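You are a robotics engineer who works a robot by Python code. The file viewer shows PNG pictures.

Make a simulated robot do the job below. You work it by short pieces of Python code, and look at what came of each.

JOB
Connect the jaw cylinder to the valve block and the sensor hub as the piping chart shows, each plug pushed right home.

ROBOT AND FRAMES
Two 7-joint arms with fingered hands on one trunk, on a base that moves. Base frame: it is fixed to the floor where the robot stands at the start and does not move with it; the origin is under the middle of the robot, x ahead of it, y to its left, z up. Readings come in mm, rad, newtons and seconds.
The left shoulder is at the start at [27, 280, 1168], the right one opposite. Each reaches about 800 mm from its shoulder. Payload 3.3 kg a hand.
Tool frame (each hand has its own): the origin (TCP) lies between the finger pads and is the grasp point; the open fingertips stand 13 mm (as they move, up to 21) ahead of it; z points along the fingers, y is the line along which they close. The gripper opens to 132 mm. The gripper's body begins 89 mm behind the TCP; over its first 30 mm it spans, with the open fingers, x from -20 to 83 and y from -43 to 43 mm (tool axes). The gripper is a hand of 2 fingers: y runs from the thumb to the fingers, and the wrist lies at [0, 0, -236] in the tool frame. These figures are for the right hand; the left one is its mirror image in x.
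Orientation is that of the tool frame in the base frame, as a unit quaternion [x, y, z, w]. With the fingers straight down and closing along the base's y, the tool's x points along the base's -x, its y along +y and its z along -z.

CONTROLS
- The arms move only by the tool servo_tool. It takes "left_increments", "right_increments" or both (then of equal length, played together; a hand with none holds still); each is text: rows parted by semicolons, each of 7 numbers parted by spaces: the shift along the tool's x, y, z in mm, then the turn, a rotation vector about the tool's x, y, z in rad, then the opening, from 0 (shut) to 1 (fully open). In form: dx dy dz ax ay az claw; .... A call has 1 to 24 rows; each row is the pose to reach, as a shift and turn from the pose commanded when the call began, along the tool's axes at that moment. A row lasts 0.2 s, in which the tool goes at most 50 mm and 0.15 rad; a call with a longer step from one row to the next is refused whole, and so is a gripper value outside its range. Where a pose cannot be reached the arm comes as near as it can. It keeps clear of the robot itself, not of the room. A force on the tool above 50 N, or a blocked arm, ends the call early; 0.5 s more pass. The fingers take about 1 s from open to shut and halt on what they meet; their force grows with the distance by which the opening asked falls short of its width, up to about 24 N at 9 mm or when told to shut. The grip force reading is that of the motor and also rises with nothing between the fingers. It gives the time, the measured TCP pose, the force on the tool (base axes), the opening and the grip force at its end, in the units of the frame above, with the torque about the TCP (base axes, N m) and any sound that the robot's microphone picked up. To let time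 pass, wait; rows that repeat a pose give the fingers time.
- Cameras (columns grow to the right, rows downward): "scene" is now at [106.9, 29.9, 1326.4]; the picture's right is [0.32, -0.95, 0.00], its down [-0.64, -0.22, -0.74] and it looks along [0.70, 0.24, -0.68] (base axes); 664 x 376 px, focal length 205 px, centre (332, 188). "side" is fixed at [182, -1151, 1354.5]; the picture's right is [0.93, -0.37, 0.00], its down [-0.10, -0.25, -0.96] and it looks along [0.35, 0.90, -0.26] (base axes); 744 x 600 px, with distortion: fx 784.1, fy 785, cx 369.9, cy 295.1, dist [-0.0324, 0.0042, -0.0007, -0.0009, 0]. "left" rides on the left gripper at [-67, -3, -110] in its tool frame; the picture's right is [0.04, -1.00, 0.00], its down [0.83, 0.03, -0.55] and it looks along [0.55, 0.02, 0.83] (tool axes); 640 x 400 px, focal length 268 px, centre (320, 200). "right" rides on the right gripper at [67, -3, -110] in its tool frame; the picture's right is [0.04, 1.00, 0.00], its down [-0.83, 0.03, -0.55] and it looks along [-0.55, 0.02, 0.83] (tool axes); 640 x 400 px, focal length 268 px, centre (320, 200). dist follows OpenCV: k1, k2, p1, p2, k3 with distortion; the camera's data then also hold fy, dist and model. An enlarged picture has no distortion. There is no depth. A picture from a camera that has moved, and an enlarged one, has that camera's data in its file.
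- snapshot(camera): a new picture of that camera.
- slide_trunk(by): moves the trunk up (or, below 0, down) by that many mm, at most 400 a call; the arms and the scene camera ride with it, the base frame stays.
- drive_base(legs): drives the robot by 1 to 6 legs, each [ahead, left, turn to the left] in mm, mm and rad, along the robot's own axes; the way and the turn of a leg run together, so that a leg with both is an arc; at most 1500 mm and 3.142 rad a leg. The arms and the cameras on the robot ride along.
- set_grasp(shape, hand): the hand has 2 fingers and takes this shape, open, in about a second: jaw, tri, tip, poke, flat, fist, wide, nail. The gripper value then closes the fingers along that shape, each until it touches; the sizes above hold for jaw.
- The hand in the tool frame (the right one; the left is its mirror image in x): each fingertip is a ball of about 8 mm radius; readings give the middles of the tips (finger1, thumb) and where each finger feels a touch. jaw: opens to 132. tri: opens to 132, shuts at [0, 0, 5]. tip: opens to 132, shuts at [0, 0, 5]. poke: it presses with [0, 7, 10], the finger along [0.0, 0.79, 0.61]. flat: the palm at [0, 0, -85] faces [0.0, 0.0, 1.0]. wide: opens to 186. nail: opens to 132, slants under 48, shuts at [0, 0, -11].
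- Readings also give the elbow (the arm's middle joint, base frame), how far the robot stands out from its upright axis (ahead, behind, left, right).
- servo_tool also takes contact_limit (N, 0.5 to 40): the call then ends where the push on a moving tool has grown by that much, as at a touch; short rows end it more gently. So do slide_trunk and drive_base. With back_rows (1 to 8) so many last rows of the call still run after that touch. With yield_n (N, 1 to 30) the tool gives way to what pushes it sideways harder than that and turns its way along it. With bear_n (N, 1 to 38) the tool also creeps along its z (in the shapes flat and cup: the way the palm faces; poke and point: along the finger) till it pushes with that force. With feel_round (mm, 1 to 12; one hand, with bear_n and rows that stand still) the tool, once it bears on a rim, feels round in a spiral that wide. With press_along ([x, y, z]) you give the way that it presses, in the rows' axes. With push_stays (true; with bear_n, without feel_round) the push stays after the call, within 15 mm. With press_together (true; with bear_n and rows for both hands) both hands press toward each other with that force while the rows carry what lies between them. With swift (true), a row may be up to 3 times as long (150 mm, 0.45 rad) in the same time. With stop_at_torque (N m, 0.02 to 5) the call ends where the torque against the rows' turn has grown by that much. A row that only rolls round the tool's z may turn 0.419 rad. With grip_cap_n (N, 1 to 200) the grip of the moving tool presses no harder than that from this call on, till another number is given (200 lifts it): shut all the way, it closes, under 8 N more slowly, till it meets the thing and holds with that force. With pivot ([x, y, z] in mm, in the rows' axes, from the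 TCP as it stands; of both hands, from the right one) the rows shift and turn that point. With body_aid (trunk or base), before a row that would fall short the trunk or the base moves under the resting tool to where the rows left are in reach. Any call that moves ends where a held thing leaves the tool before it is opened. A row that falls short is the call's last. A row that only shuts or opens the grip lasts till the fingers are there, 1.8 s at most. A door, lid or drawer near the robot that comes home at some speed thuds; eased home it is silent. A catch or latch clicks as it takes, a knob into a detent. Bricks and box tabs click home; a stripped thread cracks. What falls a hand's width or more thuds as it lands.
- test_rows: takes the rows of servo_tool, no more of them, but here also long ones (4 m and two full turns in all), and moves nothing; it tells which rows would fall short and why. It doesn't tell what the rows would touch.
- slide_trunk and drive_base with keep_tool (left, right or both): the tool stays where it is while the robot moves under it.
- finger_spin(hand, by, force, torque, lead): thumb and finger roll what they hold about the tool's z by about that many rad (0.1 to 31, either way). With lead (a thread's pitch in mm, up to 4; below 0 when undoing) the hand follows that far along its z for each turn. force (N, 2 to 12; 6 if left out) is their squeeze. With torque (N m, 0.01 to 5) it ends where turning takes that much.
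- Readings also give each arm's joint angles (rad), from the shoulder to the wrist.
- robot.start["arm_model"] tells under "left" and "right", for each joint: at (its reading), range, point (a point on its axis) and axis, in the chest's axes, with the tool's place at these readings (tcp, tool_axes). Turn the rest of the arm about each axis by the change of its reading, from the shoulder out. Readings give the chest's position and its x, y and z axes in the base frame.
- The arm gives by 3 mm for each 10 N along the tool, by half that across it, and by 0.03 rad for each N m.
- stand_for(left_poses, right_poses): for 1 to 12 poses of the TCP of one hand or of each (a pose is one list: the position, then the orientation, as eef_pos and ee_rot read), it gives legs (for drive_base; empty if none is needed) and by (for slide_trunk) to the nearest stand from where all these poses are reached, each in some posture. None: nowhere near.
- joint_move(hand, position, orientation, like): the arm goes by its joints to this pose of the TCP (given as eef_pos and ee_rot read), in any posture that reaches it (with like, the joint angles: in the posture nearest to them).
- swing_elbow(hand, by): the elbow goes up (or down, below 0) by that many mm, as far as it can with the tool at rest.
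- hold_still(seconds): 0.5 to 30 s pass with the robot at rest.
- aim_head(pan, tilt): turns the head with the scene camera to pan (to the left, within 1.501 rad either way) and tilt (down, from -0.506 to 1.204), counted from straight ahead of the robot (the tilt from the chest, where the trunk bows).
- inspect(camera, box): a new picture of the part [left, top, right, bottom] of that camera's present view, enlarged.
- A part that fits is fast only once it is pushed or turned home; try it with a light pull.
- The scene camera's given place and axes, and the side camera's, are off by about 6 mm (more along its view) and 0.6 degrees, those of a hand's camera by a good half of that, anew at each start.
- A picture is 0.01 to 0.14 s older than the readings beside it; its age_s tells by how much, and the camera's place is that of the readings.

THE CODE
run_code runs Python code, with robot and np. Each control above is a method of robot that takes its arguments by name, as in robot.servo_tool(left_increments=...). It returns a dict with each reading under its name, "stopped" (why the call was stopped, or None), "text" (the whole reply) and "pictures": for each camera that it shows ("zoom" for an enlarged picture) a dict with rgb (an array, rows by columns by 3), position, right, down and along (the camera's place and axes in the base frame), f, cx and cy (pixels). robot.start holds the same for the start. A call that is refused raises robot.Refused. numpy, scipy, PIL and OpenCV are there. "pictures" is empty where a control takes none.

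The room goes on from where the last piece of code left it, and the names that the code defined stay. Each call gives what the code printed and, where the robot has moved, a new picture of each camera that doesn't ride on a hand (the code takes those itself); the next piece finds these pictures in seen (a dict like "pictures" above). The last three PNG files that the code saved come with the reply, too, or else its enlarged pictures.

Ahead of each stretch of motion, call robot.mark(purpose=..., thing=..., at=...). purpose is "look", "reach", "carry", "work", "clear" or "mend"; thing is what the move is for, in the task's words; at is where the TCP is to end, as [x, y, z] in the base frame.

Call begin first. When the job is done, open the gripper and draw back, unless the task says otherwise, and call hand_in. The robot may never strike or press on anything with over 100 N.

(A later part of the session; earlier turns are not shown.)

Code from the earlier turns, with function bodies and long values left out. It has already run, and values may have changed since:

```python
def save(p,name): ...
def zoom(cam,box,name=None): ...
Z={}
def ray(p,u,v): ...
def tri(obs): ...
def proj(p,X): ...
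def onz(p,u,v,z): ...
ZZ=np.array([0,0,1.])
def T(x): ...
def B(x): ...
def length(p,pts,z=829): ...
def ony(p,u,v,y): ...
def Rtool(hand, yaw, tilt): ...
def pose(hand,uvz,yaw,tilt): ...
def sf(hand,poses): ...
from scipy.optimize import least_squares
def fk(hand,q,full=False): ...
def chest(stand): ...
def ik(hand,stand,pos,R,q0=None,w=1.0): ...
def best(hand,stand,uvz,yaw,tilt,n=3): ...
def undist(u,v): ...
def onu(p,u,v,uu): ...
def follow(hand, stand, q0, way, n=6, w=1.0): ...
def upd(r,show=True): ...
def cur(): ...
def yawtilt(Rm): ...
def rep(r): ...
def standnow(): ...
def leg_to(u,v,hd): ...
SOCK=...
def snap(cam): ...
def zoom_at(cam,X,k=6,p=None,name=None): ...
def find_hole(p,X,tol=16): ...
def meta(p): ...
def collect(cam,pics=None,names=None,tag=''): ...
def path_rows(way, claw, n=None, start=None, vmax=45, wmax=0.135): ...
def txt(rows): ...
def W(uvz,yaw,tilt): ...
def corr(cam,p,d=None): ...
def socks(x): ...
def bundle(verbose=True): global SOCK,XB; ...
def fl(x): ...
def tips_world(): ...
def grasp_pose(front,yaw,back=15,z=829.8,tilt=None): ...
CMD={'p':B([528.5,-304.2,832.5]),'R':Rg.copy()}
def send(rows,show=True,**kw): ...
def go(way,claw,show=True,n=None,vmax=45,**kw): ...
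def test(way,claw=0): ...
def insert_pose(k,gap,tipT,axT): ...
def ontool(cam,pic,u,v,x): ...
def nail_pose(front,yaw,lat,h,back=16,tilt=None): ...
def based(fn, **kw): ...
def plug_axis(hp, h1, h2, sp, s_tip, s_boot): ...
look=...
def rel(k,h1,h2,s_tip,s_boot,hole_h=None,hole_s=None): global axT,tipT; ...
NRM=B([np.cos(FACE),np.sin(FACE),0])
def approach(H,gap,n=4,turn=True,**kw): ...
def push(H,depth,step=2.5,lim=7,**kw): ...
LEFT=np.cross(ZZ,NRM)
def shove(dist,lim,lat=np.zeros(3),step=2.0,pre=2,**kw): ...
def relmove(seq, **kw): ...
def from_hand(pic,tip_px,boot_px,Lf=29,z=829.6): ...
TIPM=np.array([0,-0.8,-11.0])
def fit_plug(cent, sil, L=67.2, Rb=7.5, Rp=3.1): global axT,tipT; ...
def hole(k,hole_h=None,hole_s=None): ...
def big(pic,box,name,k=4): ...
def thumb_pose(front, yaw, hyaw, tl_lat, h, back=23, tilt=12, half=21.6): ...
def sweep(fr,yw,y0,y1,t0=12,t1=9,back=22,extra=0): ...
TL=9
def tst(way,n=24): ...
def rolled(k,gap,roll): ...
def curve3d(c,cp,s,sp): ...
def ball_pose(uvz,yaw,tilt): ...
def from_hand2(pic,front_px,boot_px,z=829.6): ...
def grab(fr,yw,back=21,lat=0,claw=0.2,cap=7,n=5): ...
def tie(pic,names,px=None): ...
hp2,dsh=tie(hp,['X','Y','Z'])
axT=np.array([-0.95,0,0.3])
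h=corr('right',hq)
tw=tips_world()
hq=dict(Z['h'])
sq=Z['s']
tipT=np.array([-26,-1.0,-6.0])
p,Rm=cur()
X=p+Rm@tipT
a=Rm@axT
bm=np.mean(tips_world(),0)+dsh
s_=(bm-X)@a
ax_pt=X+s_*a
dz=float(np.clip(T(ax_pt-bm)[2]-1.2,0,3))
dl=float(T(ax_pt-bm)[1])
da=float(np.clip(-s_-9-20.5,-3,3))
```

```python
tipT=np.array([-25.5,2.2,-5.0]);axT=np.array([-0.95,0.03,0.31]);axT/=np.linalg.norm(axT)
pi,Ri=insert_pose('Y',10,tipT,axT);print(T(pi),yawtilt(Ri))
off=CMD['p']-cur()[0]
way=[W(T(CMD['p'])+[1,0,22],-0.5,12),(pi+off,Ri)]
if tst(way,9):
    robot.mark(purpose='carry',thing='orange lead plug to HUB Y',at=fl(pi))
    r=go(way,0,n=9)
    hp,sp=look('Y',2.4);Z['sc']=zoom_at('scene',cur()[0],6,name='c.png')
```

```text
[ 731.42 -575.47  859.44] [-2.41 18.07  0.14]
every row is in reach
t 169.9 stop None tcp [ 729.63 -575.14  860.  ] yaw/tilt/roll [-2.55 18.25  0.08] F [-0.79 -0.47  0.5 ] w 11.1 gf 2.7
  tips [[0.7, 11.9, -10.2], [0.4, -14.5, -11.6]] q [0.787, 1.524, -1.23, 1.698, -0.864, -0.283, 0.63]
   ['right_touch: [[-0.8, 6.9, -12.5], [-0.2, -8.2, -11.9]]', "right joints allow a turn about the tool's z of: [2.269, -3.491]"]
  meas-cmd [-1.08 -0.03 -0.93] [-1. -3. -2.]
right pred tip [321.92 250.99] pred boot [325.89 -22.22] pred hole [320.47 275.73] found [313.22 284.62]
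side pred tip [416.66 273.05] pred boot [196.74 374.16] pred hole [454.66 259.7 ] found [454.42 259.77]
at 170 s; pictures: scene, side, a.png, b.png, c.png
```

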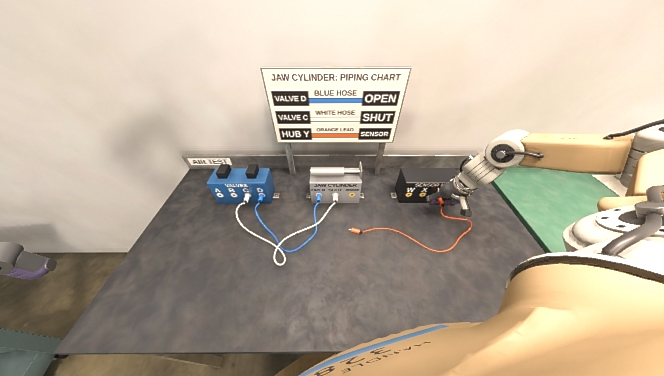

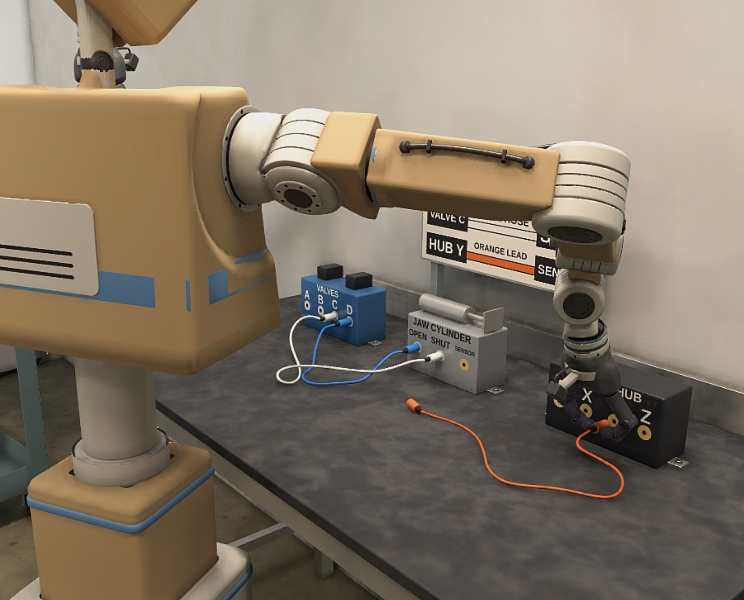

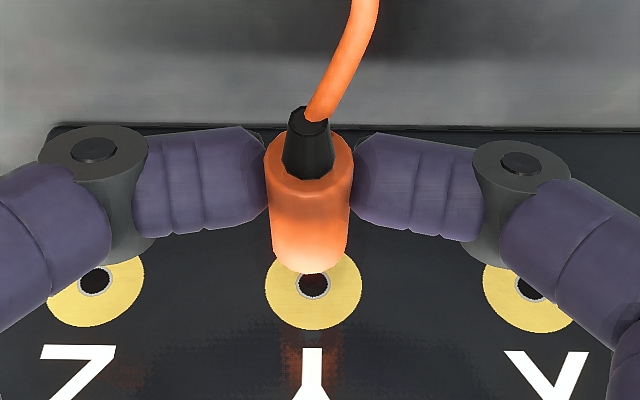

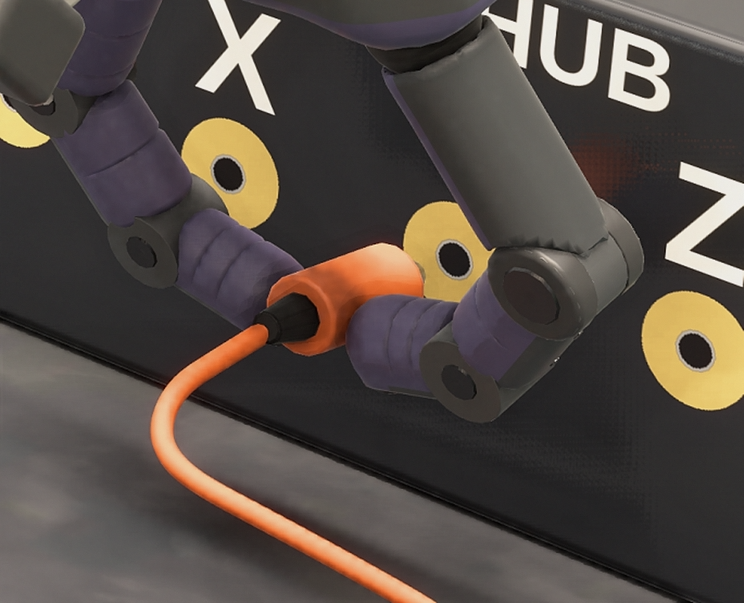

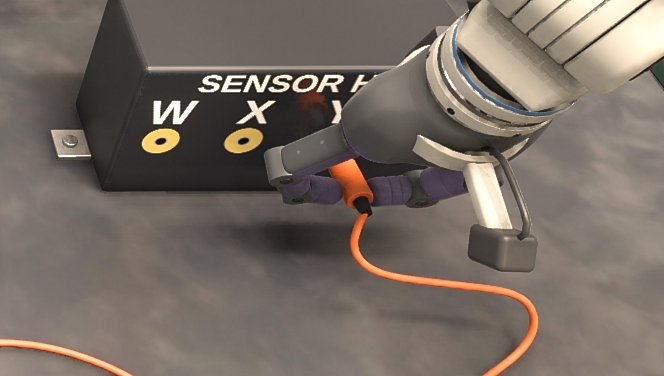

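```python
big(Z['sp'],(245,215,485,375),'a.png',3);big(Z['hp'],(245,95,385,340),'b.png',4)
```

```text
at 170 s; pictures: a.png, b.png
```

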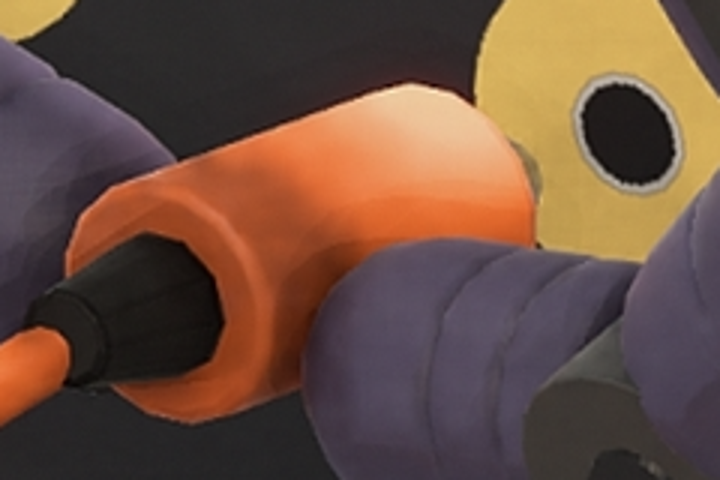

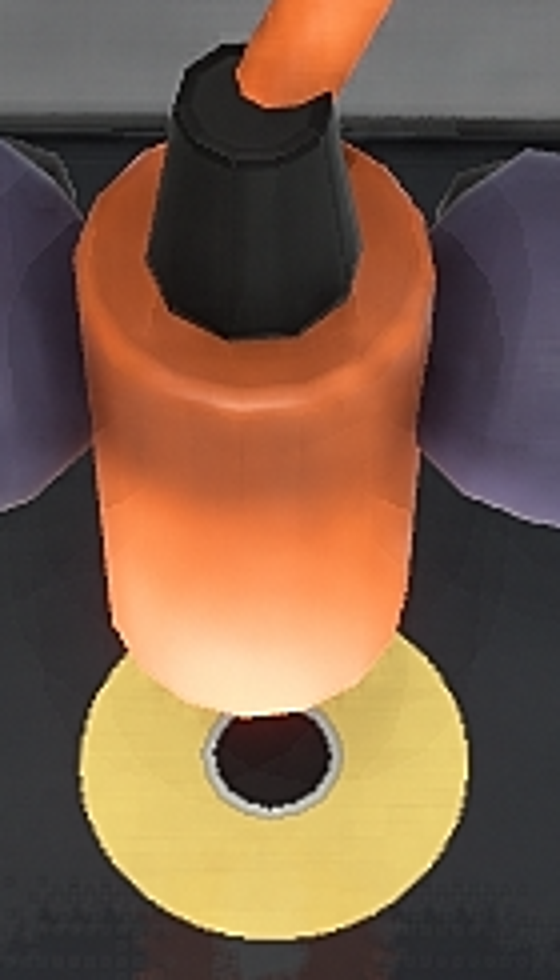

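```python
hp,sp=Z['hp'],Z['sp']
hp2,dsh=tie(hp,['Y','Z'],px={'Y':(313.25,284.25),'Z':(94.5,281.5)})
fit_plug([('side',sp,0,(267.3,327.7),0.3),('side',sp,10,(299.3,315.7),0.4),('right',hp2,0,(308,120.5),(0.3,0.8))],
 [('side',sp,q,'b') for q in[(286.7,275.3),(376.7,244),(315,355),(343.3,345.7)]]+
 [('right',hp2,q,'b') for q in[(264.5,165),(272.75,245),(353.5,167.5),(346.25,245)]],L=47)
p,Rm=cur();X=p+Rm@tipT;a=Rm@axT;h=corr('right',hp2);H=SOCK['Y'];e=H-X;print('hole-tip',np.array([e@NRM,e@LEFT,e[2]]))
print('rim',proj(h,X-9.3*a+7.2*ZZ),'side tip',proj(corr('side',sp),X))
robot.mark(purpose='work',thing='orange lead plug into HUB Y',at=fl(cur()[0]+20*NRM))
r=approach(H,2.0,n=5)
hp,sp=look('Y',2.4);big(Z['sp'],(245,215,485,375),'c.png',3)
```

```text
tie ['Y', 'Z'] [-3.18  1.59 -0.33] [-0.18  0.65  0.23] [ 0.2 -0.1 -0.2  0. ]
tip [ 751.6  -574.91  873.27] yaw -1.1 pitch -3.5 R 7.37 res [-0.3 -0.1  0.3  0.   0.4  0.1  0.4  0.3 -0.3  0.8 -0.5 -0.2 -0.3 -0.3 -0.4]
tipT [-24.99   1.22  -5.73] axT [-0.93  0.02  0.37]
hole-tip [12.57  0.69 -1.16]
rim [308.73 272.14] side tip [419.11 273.19]
t 171.4 stop None tcp [ 740.69 -575.51  856.  ] yaw/tilt/roll [-1.96 21.58  0.2 ] F [0.57 0.12 0.7 ] w 11.1 gf 2.5
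  tips [[0.7, 11.9, -10.2], [0.4, -14.5, -11.6]] q [0.756, 1.525, -1.25, 1.698, -0.759, -0.318, 0.6]
   ['right_touch: [[-0.8, 6.9, -11.6], [0.1, -7.6, -11.7]]', "right joints allow a turn about the tool's z of: [2.269, -3.491]"]
  meas-cmd [-1.44 -0.79 -2.47] [-1. -1. -0.]
right pred tip [322.23 247.42] pred boot [325.5   -0.67] pred hole [325.48 259.35] found None
side pred tip [418.07 272.17] pred boot [202.15 371.5 ] pred hole [422.66 259.7 ] found [423.47 258.27]
at 171 s; pictures: scene, side, a.png, b.png, c.png
```

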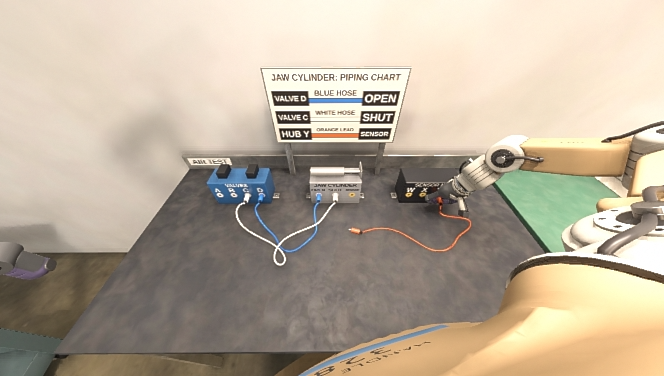

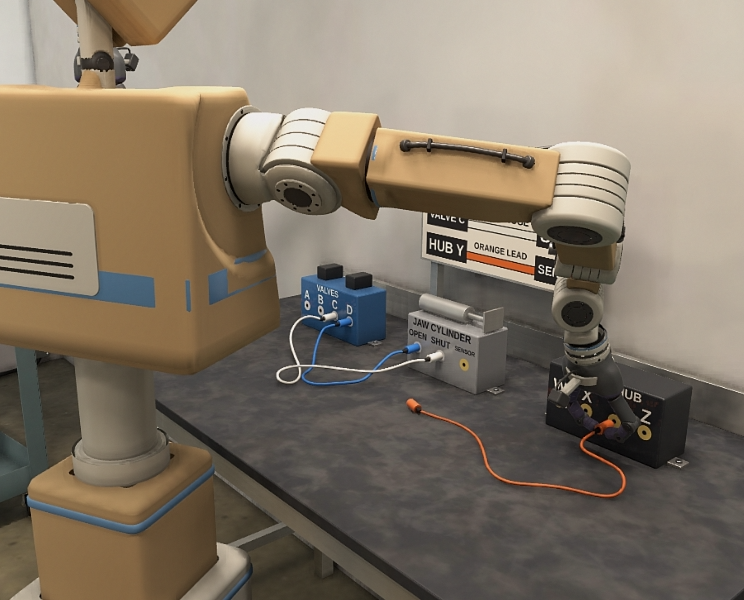

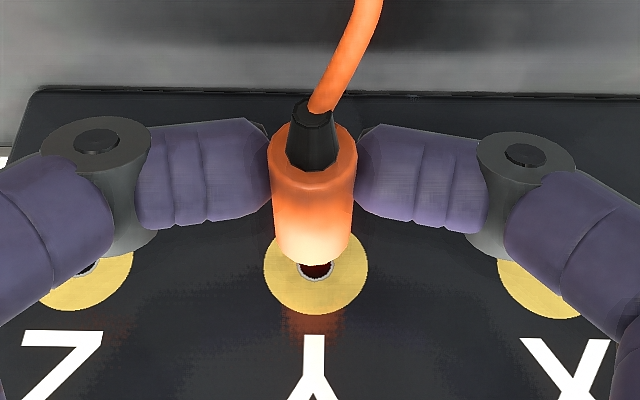

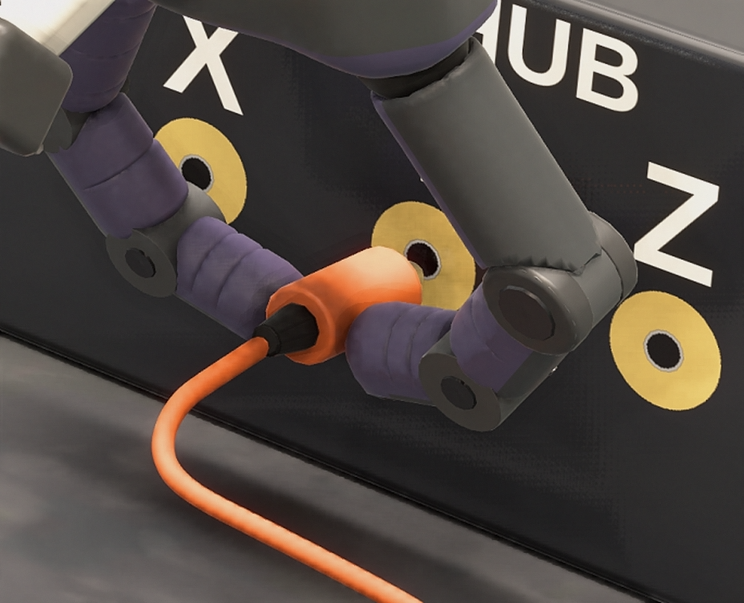

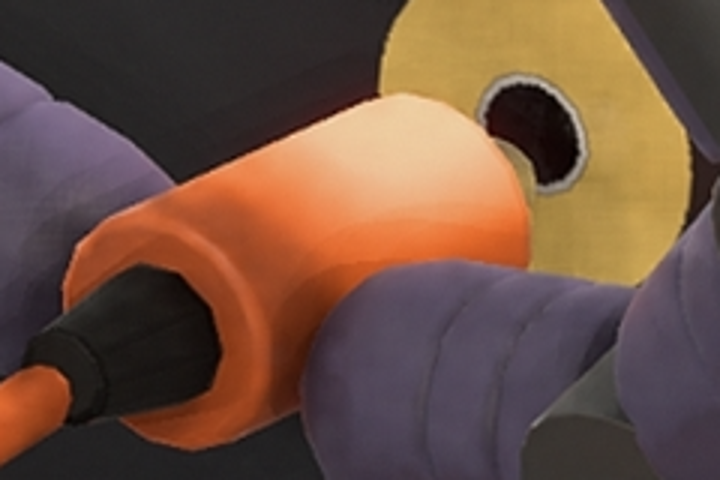

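```python
hp,sp=Z['hp'],Z['sp']
hp2,dsh=tie(hp,['Y'],px={'Y':(315.6,266.5)})
fit_plug([('side',sp,0,(267,340.7),0.3),('side',sp,10,(298.7,325),0.4),('right',hp2,0,(312,112),(0.3,0.8))],
 [('side',sp,q,'b') for q in[(285,285.7),(371.7,247),(316.7,363.7),(343.3,351.7)]]+
 [('right',hp2,q,'b') for q in[(268,157),(276.3,237),(357,159.5),(349.7,237)]],L=47)
p,Rm=cur();X=p+Rm@tipT;e=H-X;print('hole-tip',np.array([e@NRM,e@LEFT,e[2]]))
lat=e-(e@NRM)*NRM
r=shove(float(e@NRM)+4.5,4,lat=lat,step=1.5,pre=2)
hp,sp=look('Y',2.4);big(Z['sp'],(245,215,485,375),'c.png',3)
```

```text
tie ['Y'] [-0.57  1.95 -1.3 ] [0.12 0.57 0.61] [ 0. -0.]
tip [ 761.81 -574.87  870.62] yaw -0.7 pitch 0.0 R 7.27 res [-0.2 -0.   0.3  0.3  0.2  0.1  0.9  0.3  0.2  0.7 -0.6 -0.5 -0.6 -0.7 -0.8]
tipT [-24.98   1.41  -5.83] axT [-0.93  0.02  0.37]
hole-tip [2.36 0.52 1.49]
t 173.3 stop None tcp [ 747.05 -574.82  859.2 ] yaw/tilt/roll [-2.07 21.58  0.22] F [-2.31 -0.27  0.1 ] w 10.2 gf 6.0
  tips [[0.1, 11.8, -10.8], [0.0, -13.9, -11.2]] q [0.768, 1.513, -1.237, 1.676, -0.784, -0.311, 0.593]
   ['right_touch: [[-1.1, 6.4, -12.1], [0.5, -7.1, -12.2]]', "right joints allow a turn about the tool's z of: [2.443, -3.491]"]
  meas-cmd [-1.94 -0.54 -0.76] [-0. -1. -2.]
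  tip depth 3.989694440180011
right pred tip [321.69 246.27] pred boot [329.79   0.6 ] pred hole [321.03 229.84] found None
side pred tip [419.35 276.87] pred boot [203.38 375.1 ] pred hole [407.06 291.4 ] found None
at 173 s; pictures: scene, side, a.png, b.png, c.png
```

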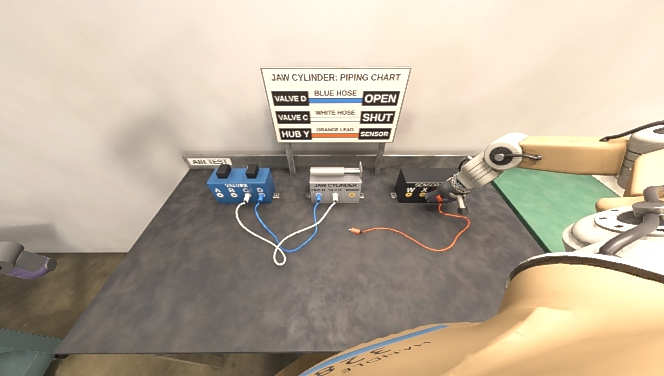

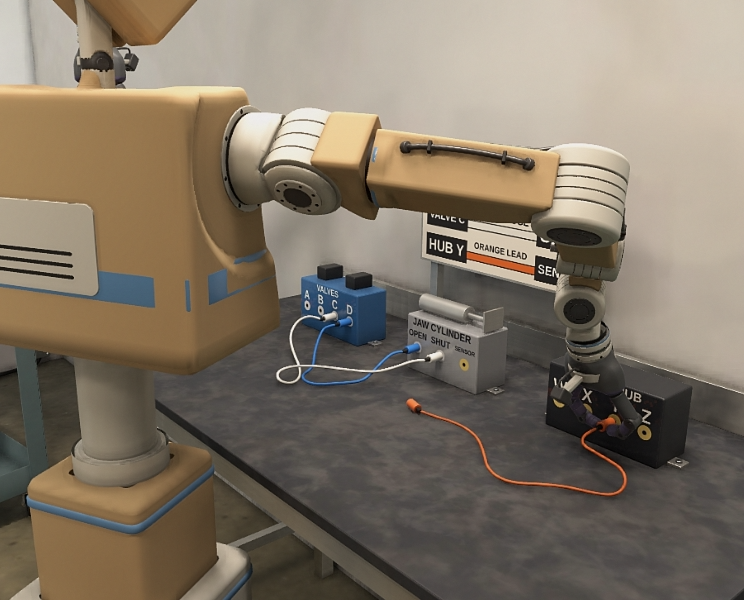

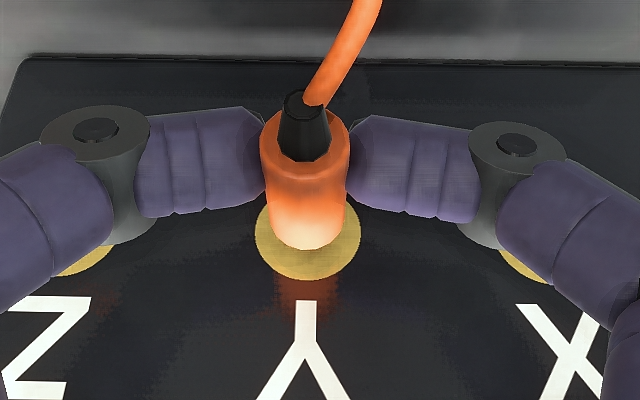

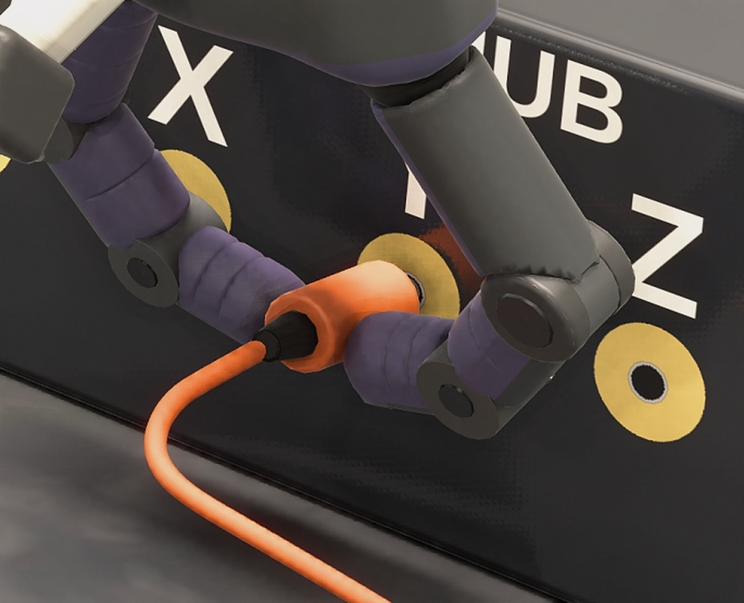

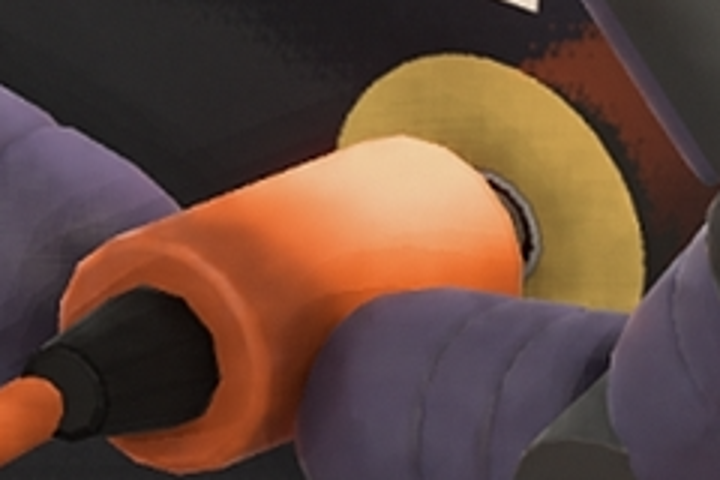

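```python
H=SOCK['Y']
p,Rm=cur()
robot.mark(purpose='work',thing='orange plug into HUB Y',at=fl(p+8*NRM))
r=shove(10,18,step=1.5,pre=2,grip_cap_n=22)
print([l for l in r['text'].split('\n') if 'heard' in l or 'stopp' in l])
hp,sp=look('Y',2.4)
c=corr('side',sp);print('home boot',proj(c,SOCK['Y']-38*NRM))
```

```text
t 175.4 stop None tcp [ 752.21 -573.93  857.9 ] yaw/tilt/roll [-1.86 21.34  0.1 ] F [-13.28  -0.25  -0.5 ] w 9.3 gf 21.3
  tips [[-1.1, 10.2, -11.7], [-0.7, -13.0, -13.1]] q [0.777, 1.489, -1.229, 1.634, -0.799, -0.298, 0.574]
   ['right_touch: [[-0.1, 6.4, -13.1], [-0.2, -8.4, -12.4]]', "right joints allow a turn about the tool's z of: [2.443, -3.491]"]
  meas-cmd [-6.78  0.47 -2.06] [-2.  3.  1.]
  tip depth 9.197635675966742
[]
right pred tip [321.48 247.27] pred boot [331.9  -3.5] pred hole [315.98 224.13] found None
side pred tip [421.89 274.56] pred boot [208.44 371.29] pred hole [399.16 291.4 ] found None
home boot [278.5  346.75]
at 175 s; pictures: scene, side, a.png, b.png
```

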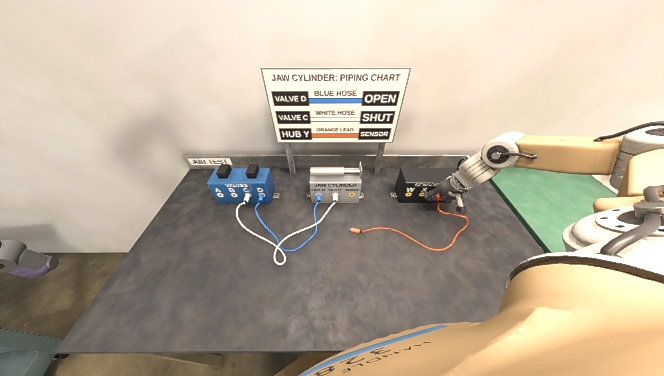

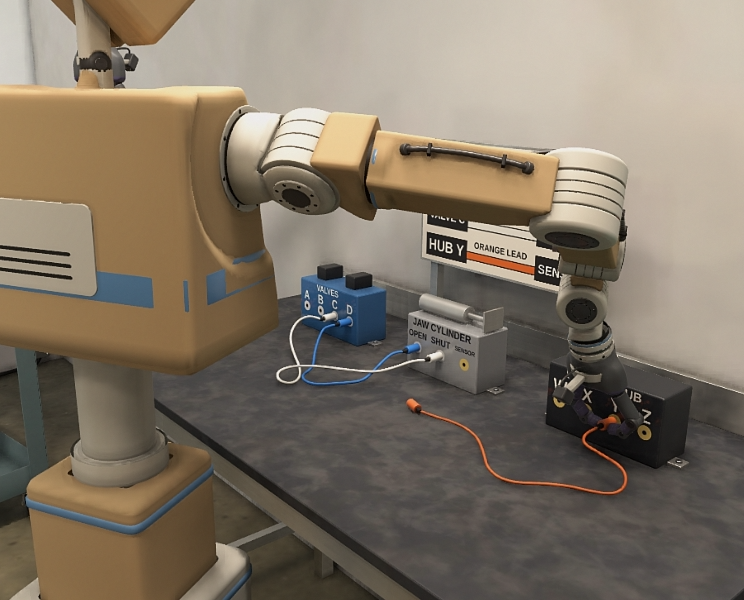

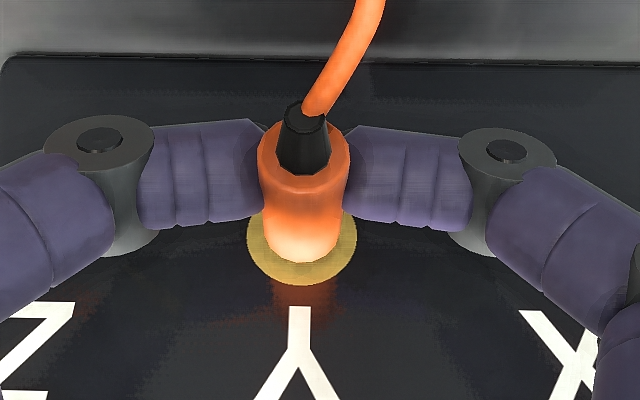

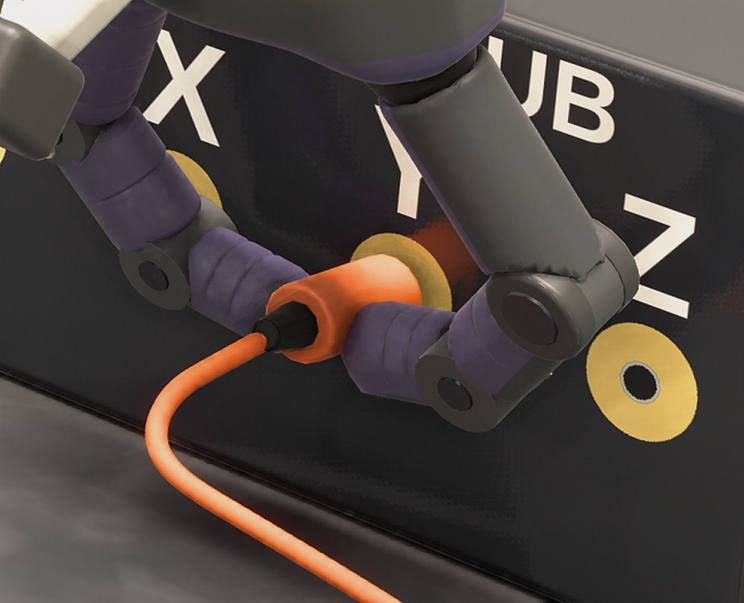

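```python
print(r['text'][-900:])
print(SOCK.keys())
big(sp,[220,200,480,400],'a.png',3)
big(hp,[220,80,400,300],'b.png',4)
```

```text
nt angles: [2.763, 0.459, -1.92, 1.939, -1.447, 1.049, -1.789]
left_elbow: [35.6, 227.6, 1515.8]
right_eef_pos: [896.7, -301.9, 857.9]
right_ee_rot: [-0.144, 0.972, 0.028, 0.183]
right_force: [-12.5, -4.5, -0.5]
right_torque: [0.05, -0.11, -0.06]
right_gripper_width: 9.3
right_grip_force: 21.3
right_shape: nail
right_fingertips: [[-1.1, 10.2, -11.7], [-0.7, -13.0, -13.1]]
right_touch: [[-0.1, 6.4, -13.1], [-0.2, -8.4, -12.4]]
right_joint angles: [0.777, 1.489, -1.229, 1.634, -0.799, -0.298, 0.574]
right_elbow: [682.2, -478.4, 1237.2]
right joints allow a turn about the tool's z of: [2.443, -3.491]
trunk travel left (down, up): [-546.0, 215.0]
robot x, y, heading: [225.8, -134.3, 0.813]
stands out: [367.0, 308.0, 449.0, 660.0]
chest position: [227.3, -134.9, 1263.1]
chest axes: [[0.6861, 0.7274, -0.0116], [-0.7274, 0.6862, 0.0008], [0.0085, 0.0079, 0.9999]]
head pan, tilt: [-0.499, 0.799]
dict_keys(['A', 'B', 'C', 'D', 'OPEN', 'SHUT', 'SENSOR', 'W', 'X', 'Y', 'Z'])
at 175 s; pictures: a.png, b.png
```

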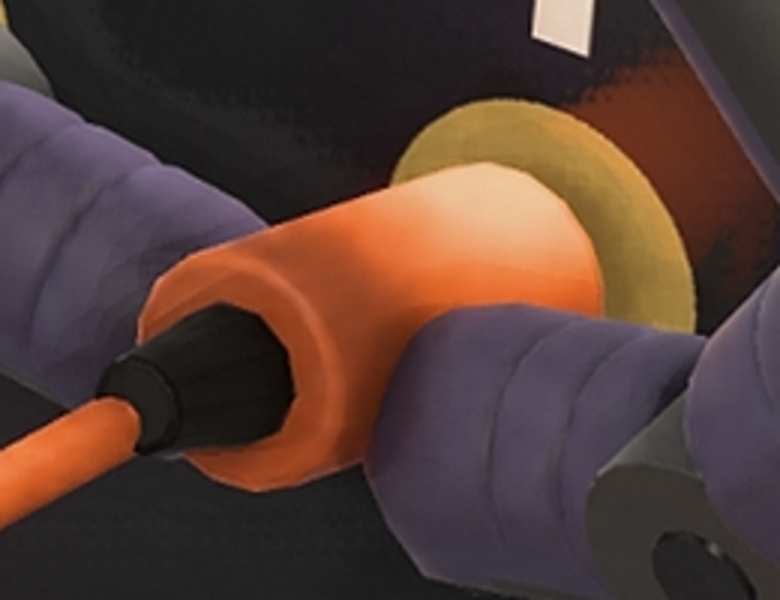

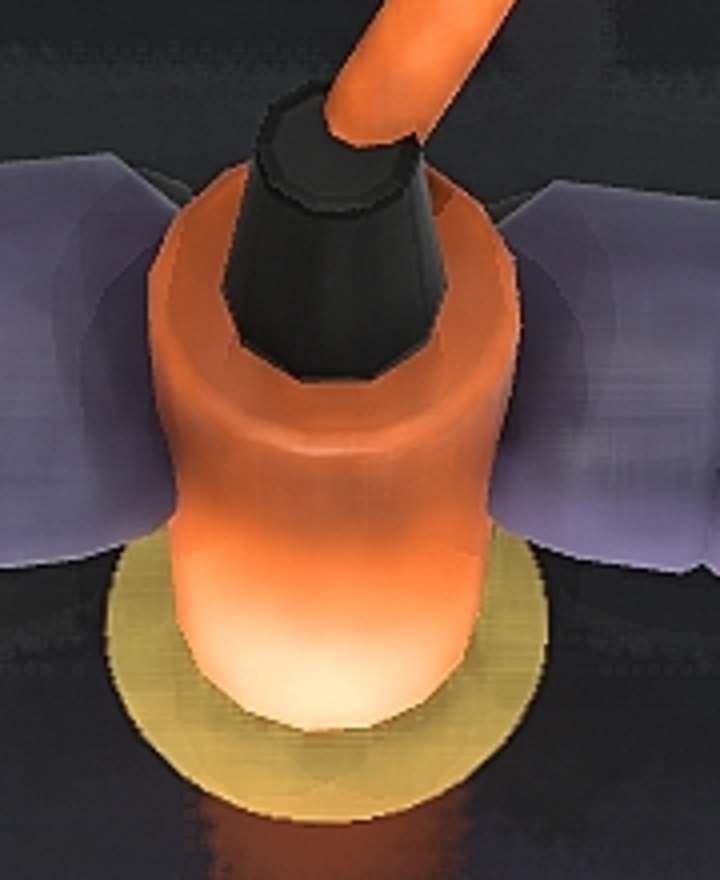

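```python
import cv2
from PIL import Image
c=corr('side',sp)
print('Z pred',proj(c,SOCK['Z']),'found',find_hole(sp,SOCK['Z'],8))
def circ(C,R,n=72):
    t=np.linspace(0,2*np.pi,n);return [C+R*(np.cos(a)*LEFT+np.sin(a)*ZZ) for a in t]
def fitcirc(q,pts,C0,R0,free='lur'):
    # circle in plane normal to NRM
    def f(x):
        d=dict(zip(free,x));C=C0+d.get('l',0)*LEFT+d.get('u',0)*ZZ+d.get('a',0)*NRM;R=R0+d.get('r',0)
        res=[]
        for px in pts:
            o,dd=ray(q,*px);t=((C-o)@NRM)/(dd@NRM);X=o+t*dd;res.append(np.linalg.norm(X-C)-R)
        return res
    s=least_squares(f,np.zeros(len(free)));print(dict(zip(free,s.x.round(2))),np.round(s.fun,2));return s.x
# side view
ringZ=[(586,372),(697,392),(630,322),(655,441),(600,414),(680,343)]
fitcirc(c,ringZ,SOCK['Z'],10)
S=lambda x,y:(220+x/3,200+y/3)
ringY=[S(390,182),S(440,115),S(505,98),S(580,122),S(650,190),S(695,310)]
x=fitcirc(c,ringY,SOCK['Y'],10)
C=SOCK['Y']+x[0]*LEFT+x[1]*ZZ
body=[S(485,163),S(525,170),S(565,205),S(592,245),S(603,295)]
fitcirc(c,body,C,7.3,'ar')
for Rb in (7,7.25,7.5): fitcirc(c,body,C,Rb,'a')
h=corr('right',hp)
Sh=lambda x,y:(220+x/4,80+y/4)
ringY=[Sh(107,630),Sh(548,630),Sh(328,823),Sh(170,762),Sh(485,762),Sh(128,540),Sh(527,540)]
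x=fitcirc(h,ringY,SOCK['Y'],10);C=SOCK['Y']+x[0]*LEFT+x[1]*ZZ
body=[Sh(180,628),Sh(225,692),Sh(302,731),Sh(372,726),Sh(430,692),Sh(465,657)]
fitcirc(h,body,C,7.3,'ar')
for Rb in (7,7.25,7.5): fitcirc(h,body,C,Rb,'a')
```

```text
Z pred [640.49 382.58] found [640.12 382.58]
{'l': np.float64(-0.11), 'u': np.float64(0.33), 'r': np.float64(1.23)} [-0.16 -0.25 -0.39 -0.25  0.45  0.6 ]
{'l': np.float64(0.08), 'u': np.float64(-0.02), 'r': np.float64(1.03)} [-0.07  0.03  0.1   0.01 -0.17  0.09]
{'a': np.float64(-4.93), 'r': np.float64(1.35)} [-0.16  0.39  0.2   0.07 -0.5 ]
{'a': np.float64(-2.5)} [ 0.69  0.7   0.08 -0.19 -0.61]
{'a': np.float64(-2.87)} [ 0.53  0.64  0.1  -0.15 -0.6 ]
{'a': np.float64(-3.24)} [ 0.39  0.58  0.11 -0.11 -0.58]
{'l': np.float64(-2.67), 'u': np.float64(2.17), 'r': np.float64(0.61)} [-0.01 -0.01  0.06 -0.06 -0.01  0.04 -0.01]
{'a': np.float64(-2.27), 'r': np.float64(-0.14)} [ 0.01 -0.15  0.09  0.05 -0.11  0.11]
{'a': np.float64(-1.85)} [ 0.14 -0.13  0.05  0.02 -0.1   0.19]
{'a': np.float64(-2.52)} [-0.07 -0.16  0.11  0.08 -0.12  0.07]
{'a': np.float64(-3.2)} [-0.25 -0.18  0.18  0.13 -0.13 -0.04]
at 175 s; pictures: none, as the robot has not moved
```

```python
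hp2,dsh=tie(hp,['Y'],px={'Y':proj(h,C)})
h2=corr('right',hp2)
for s in (36,38,40,42): print(s,proj(h2,SOCK['Y']-s*NRM),proj(c,SOCK['Y']-s*NRM))
print('obs',Sh(338,148),S(140,402))
o1,d1=ray(h2,*Sh(338,148));o2,d2=ray(c,*S(140,402))
A=np.array([d1,-d2]).T;t=np.linalg.lstsq(A,o2-o1,rcond=None)[0]
print(T(o1+t[0]*d1-SOCK['Y']),T(o2+t[1]*d2-SOCK['Y']), T(NRM))
print(T(np.array(r['right_torque'])),T(np.array(r['right_force'])))
```

```text
tie ['Y'] [-0.8   2.59 -1.64] [0.19 0.69 0.73] [ 0.1 -0. ]
36 [301.12 119.04] [284.98 343.78]
38 [301.06 110.57] [278.5  346.75]
40 [300.99 101.79] [272.01 349.72]
42 [300.92  92.7 ] [265.5  352.71]
obs (304.5, 117.0) (266.6666666666667, 334.0)
[-40.86   1.07   3.45] [-41.08   1.19   3.17] [ 1.   -0.01  0.  ]
[ 0.01 -0.12 -0.06] [-13.28  -0.25  -0.5 ]
at 175 s; pictures: none, as the robot has not moved
```

```python
r=relmove([(-1,-0.3,-1,0),(-1.5,-0.6,-2,0),(-1,-0.6,-2.2,0),(0,-0.6,-2.2,0),(1,-0.6,-2.2,0),(2,-0.6,-2.2,0),(2,-0.6,-2.2,0)],contact_limit=12)
print([l for l in r['text'].split('\n') if 'heard' in l or 'stopp' in l])
hp,sp=look('Y',2.4)
c=corr('side',sp);print('home boot',proj(c,SOCK['Y']-38*NRM))
```

```text
t 176.9 stop None tcp [ 755.31 -575.08  856.1 ] yaw/tilt/roll [-1.96 21.47  0.21] F [-10.18   0.18  -0.3 ] w 9.3 gf 22.4
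  tips [[-1.1, 10.2, -11.7], [-0.7, -13.0, -13.1]] q [0.775, 1.482, -1.229, 1.618, -0.792, -0.297, 0.564]
   ['right_touch: [[-0.2, 6.2, -13.7], [0.0, -8.1, -12.8]]', "right joints allow a turn about the tool's z of: [2.443, -3.491]", 'heard: snap']
  meas-cmd [-5.68 -0.06 -1.66] [-0.  1. -0.]
['heard: snap']
right pred tip [321.84 247.52] pred boot [328.86  -1.82] pred hole [322.14 225.27] found None
side pred tip [419.99 273.07] pred boot [206.96 370.42] pred hole [383.17 283.53] found None
home boot [262.61 338.83]
at 177 s; pictures: scene, side, a.png, b.png
```

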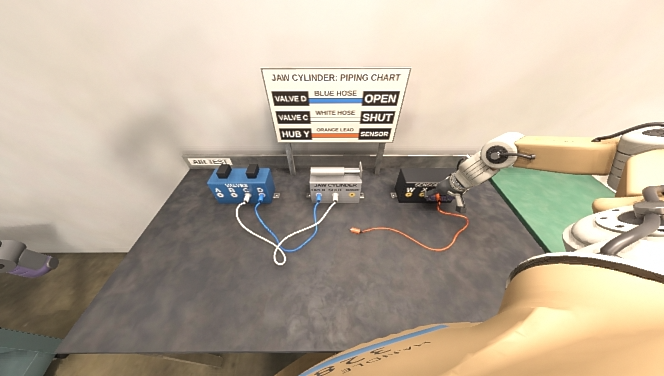

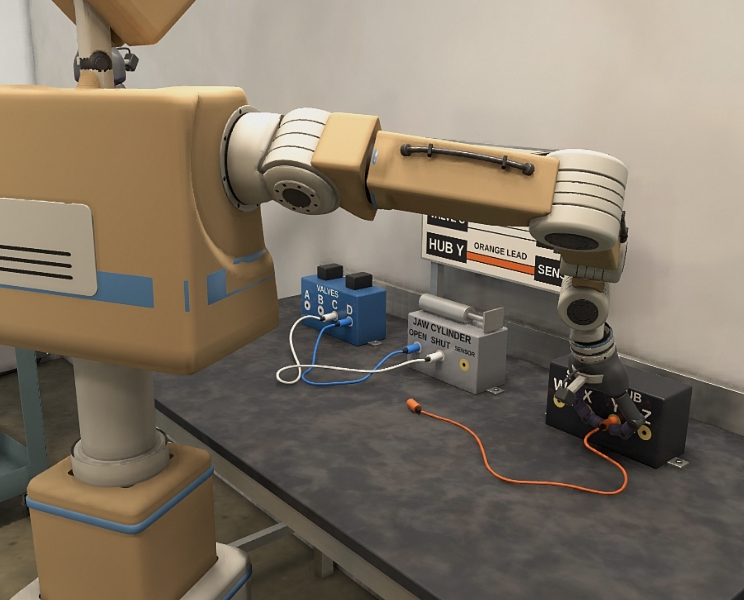

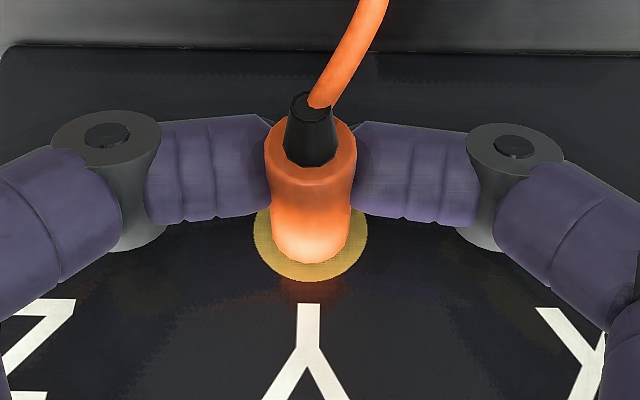

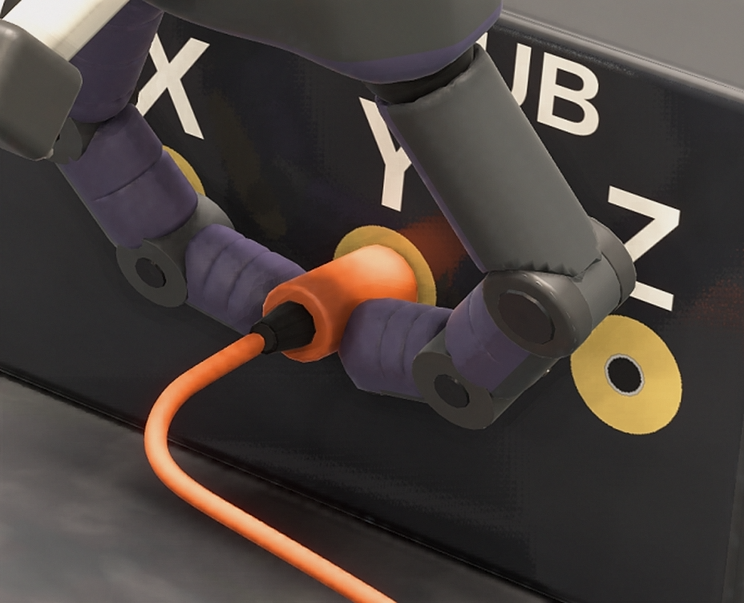

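```python
p,Rm=cur();p0=p.copy()
robot.mark(purpose='work',thing='orange plug in HUB Y (light pull check)',at=fl(p-1*NRM))
r=relmove([(-4,0,0,0),(-7.5,0,0,0),(-7.5,0,0,0)])
print('moved',T(cur()[0]-p0))
X=B([645,-285,829.6])
s1=zoom_at('side',X,8,name='a.png');s2=zoom_at('scene',X,6,name='b.png')
s3=zoom_at('side',SOCK['Y']-20*NRM,8,name='c.png')
print(proj(corr('side',s3),SOCK['Y']-38*NRM))
```

```text
t 178.0 stop None tcp [ 754.49 -574.38  855.8 ] yaw/tilt/roll [-2.05 21.6   0.33] F [ 4.9  -0.18  0.1 ] w 8.1 gf 22.2
  tips [[0.0, 10.2, -11.3], [-0.6, -13.0, -11.8]] q [0.77, 1.496, -1.227, 1.648, -0.785, -0.307, 0.581]
   ['right_touch: [[0.8, 5.8, -11.7], [-0.4, -7.5, -11.8]]', "right joints allow a turn about the tool's z of: [2.443, -3.491]"]
  meas-cmd [ 1.    0.55 -1.96] [ 2. -1. -2.]
moved [-0.82  0.7  -0.3 ]
[302.41 331.03]
at 178 s; pictures: scene, side, a.png, b.png, c.png
```

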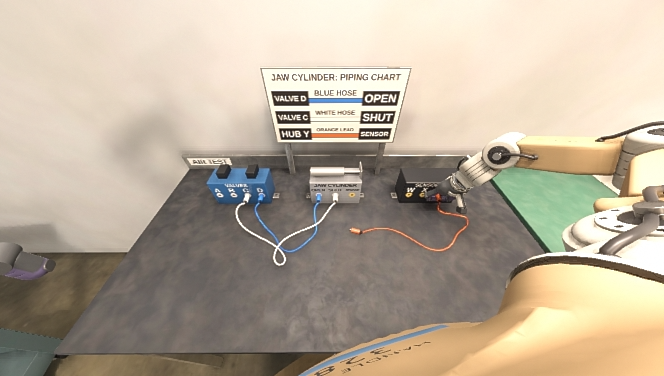

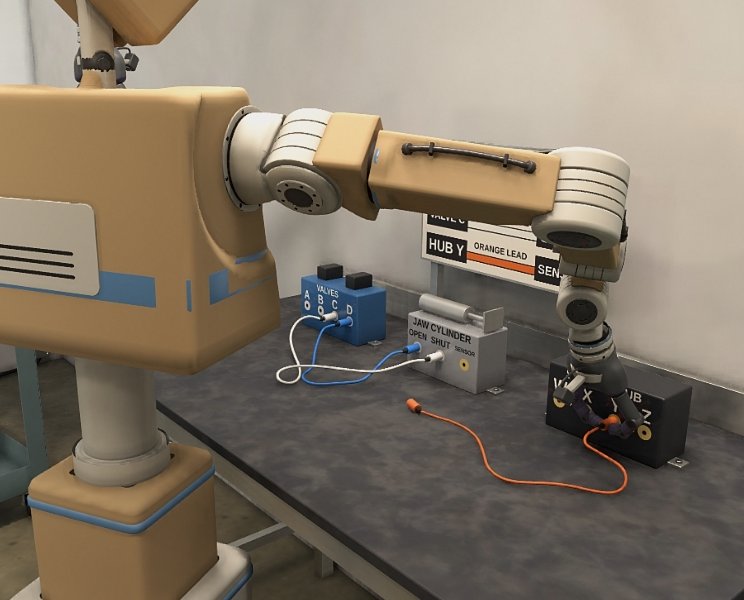

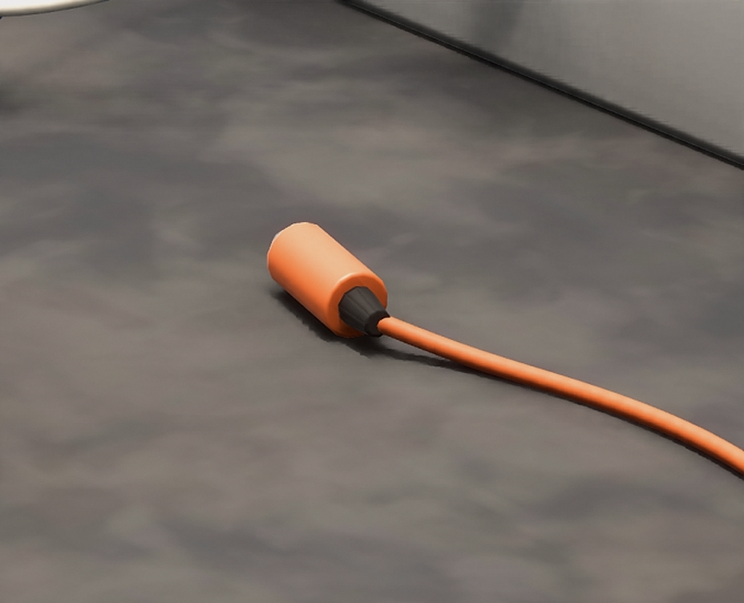

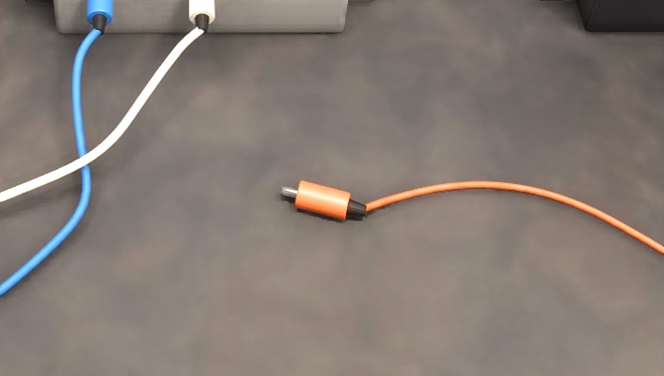

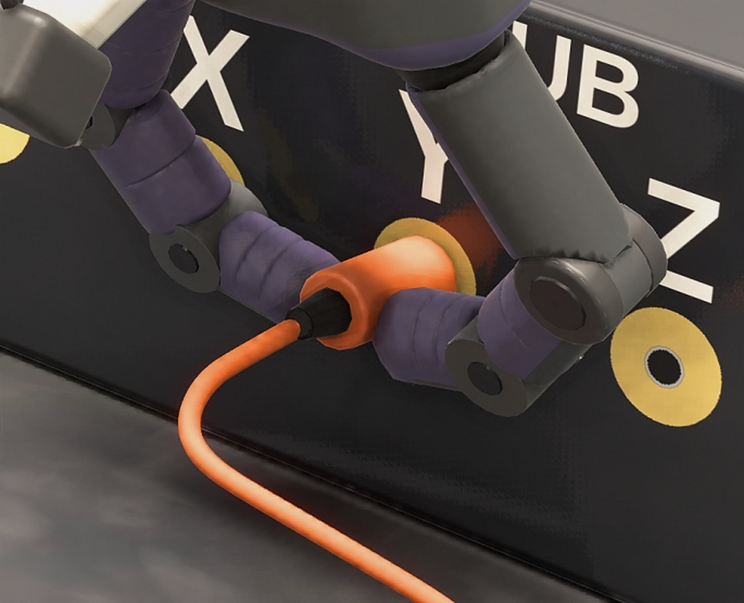

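```python
cs,cc=corr('side',s1),corr('scene',s2)
b,e=tri([(cs,380,323),(cc,367,210)]);print('boot',T(b),e)
b2,e=tri([(cs,359,305),(cc,349,206)]);print('rear',T(b2),e)
b3,e=tri([(cs,296,251),(cc,298,194)]);print('front of body',T(b3),e)
for px in[(281,190),(367,210)]: print(T(onz(cc,*px,829.6)))
for px in[(296,251),(380,323)]: print(T(onz(cs,*px,829.6)))
print(TIPM,TL)
```

```text
boot [ 637.77 -298.74  830.49] [0.5 0.5]
rear [ 640.69 -289.31  830.36] [0.34 0.34]
front of body [ 648.39 -262.02  831.12] [0.22 0.22]
[ 652.32 -253.1   829.6 ]
[ 638.87 -299.15  829.6 ]
[ 650.51 -259.55  829.6 ]
[ 638.39 -297.53  829.6 ]
[  0.   -0.8 -11. ] 9
at 178 s; pictures: none, as the robot has not moved
```

```python
fr=np.array([648.6,-261.8,829.6]);yw=73.8
p,Rm=CMD['p'],CMD['R']
hov=nail_pose(fr,yw,0,22,back=20.5)
up=(p+1.5*NRM-27*Rm[:,2],Rm)
way=[up,W((715,-555,905),5,19),W((660,-410,905),42,13),(hov[0]+np.array([0,0,22]),hov[1]),hov]
print(T(hov[0]));tst(way,20)
tT,aT=np.array([-29,-1.5,-8.]),np.array([-0.99,0,0.12]);aT/=np.linalg.norm(aT)
sv=(tipT,axT);tipT,axT=tT,aT
ins=rolled('SENSOR',12,6);ins2=rolled('SENSOR',-12,6)
tipT,axT=sv
g=nail_pose(fr,yw,0,0,back=20.5)
print(T(ins[0]))
tst(way+[g,(g[0]+np.array([0,0,25]),g[1]),ins,ins2],24)
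print(robot.test_rows(right_increments=txt(path_rows(way,0,start=(CMD['p'],CMD['R']),n=20)))['text'][:1200])
```

```text
[ 642.59 -279.61  840.2 ]
every row is in reach
[ 727.88 -267.83  860.89]
every row is in reach
every row is in reach
right fingertips at the last pose, as now bent (base frame): [[686.0, -61.0, 850.0], [710.0, -60.0, 851.0]]
at 178 s; pictures: scene, side
```

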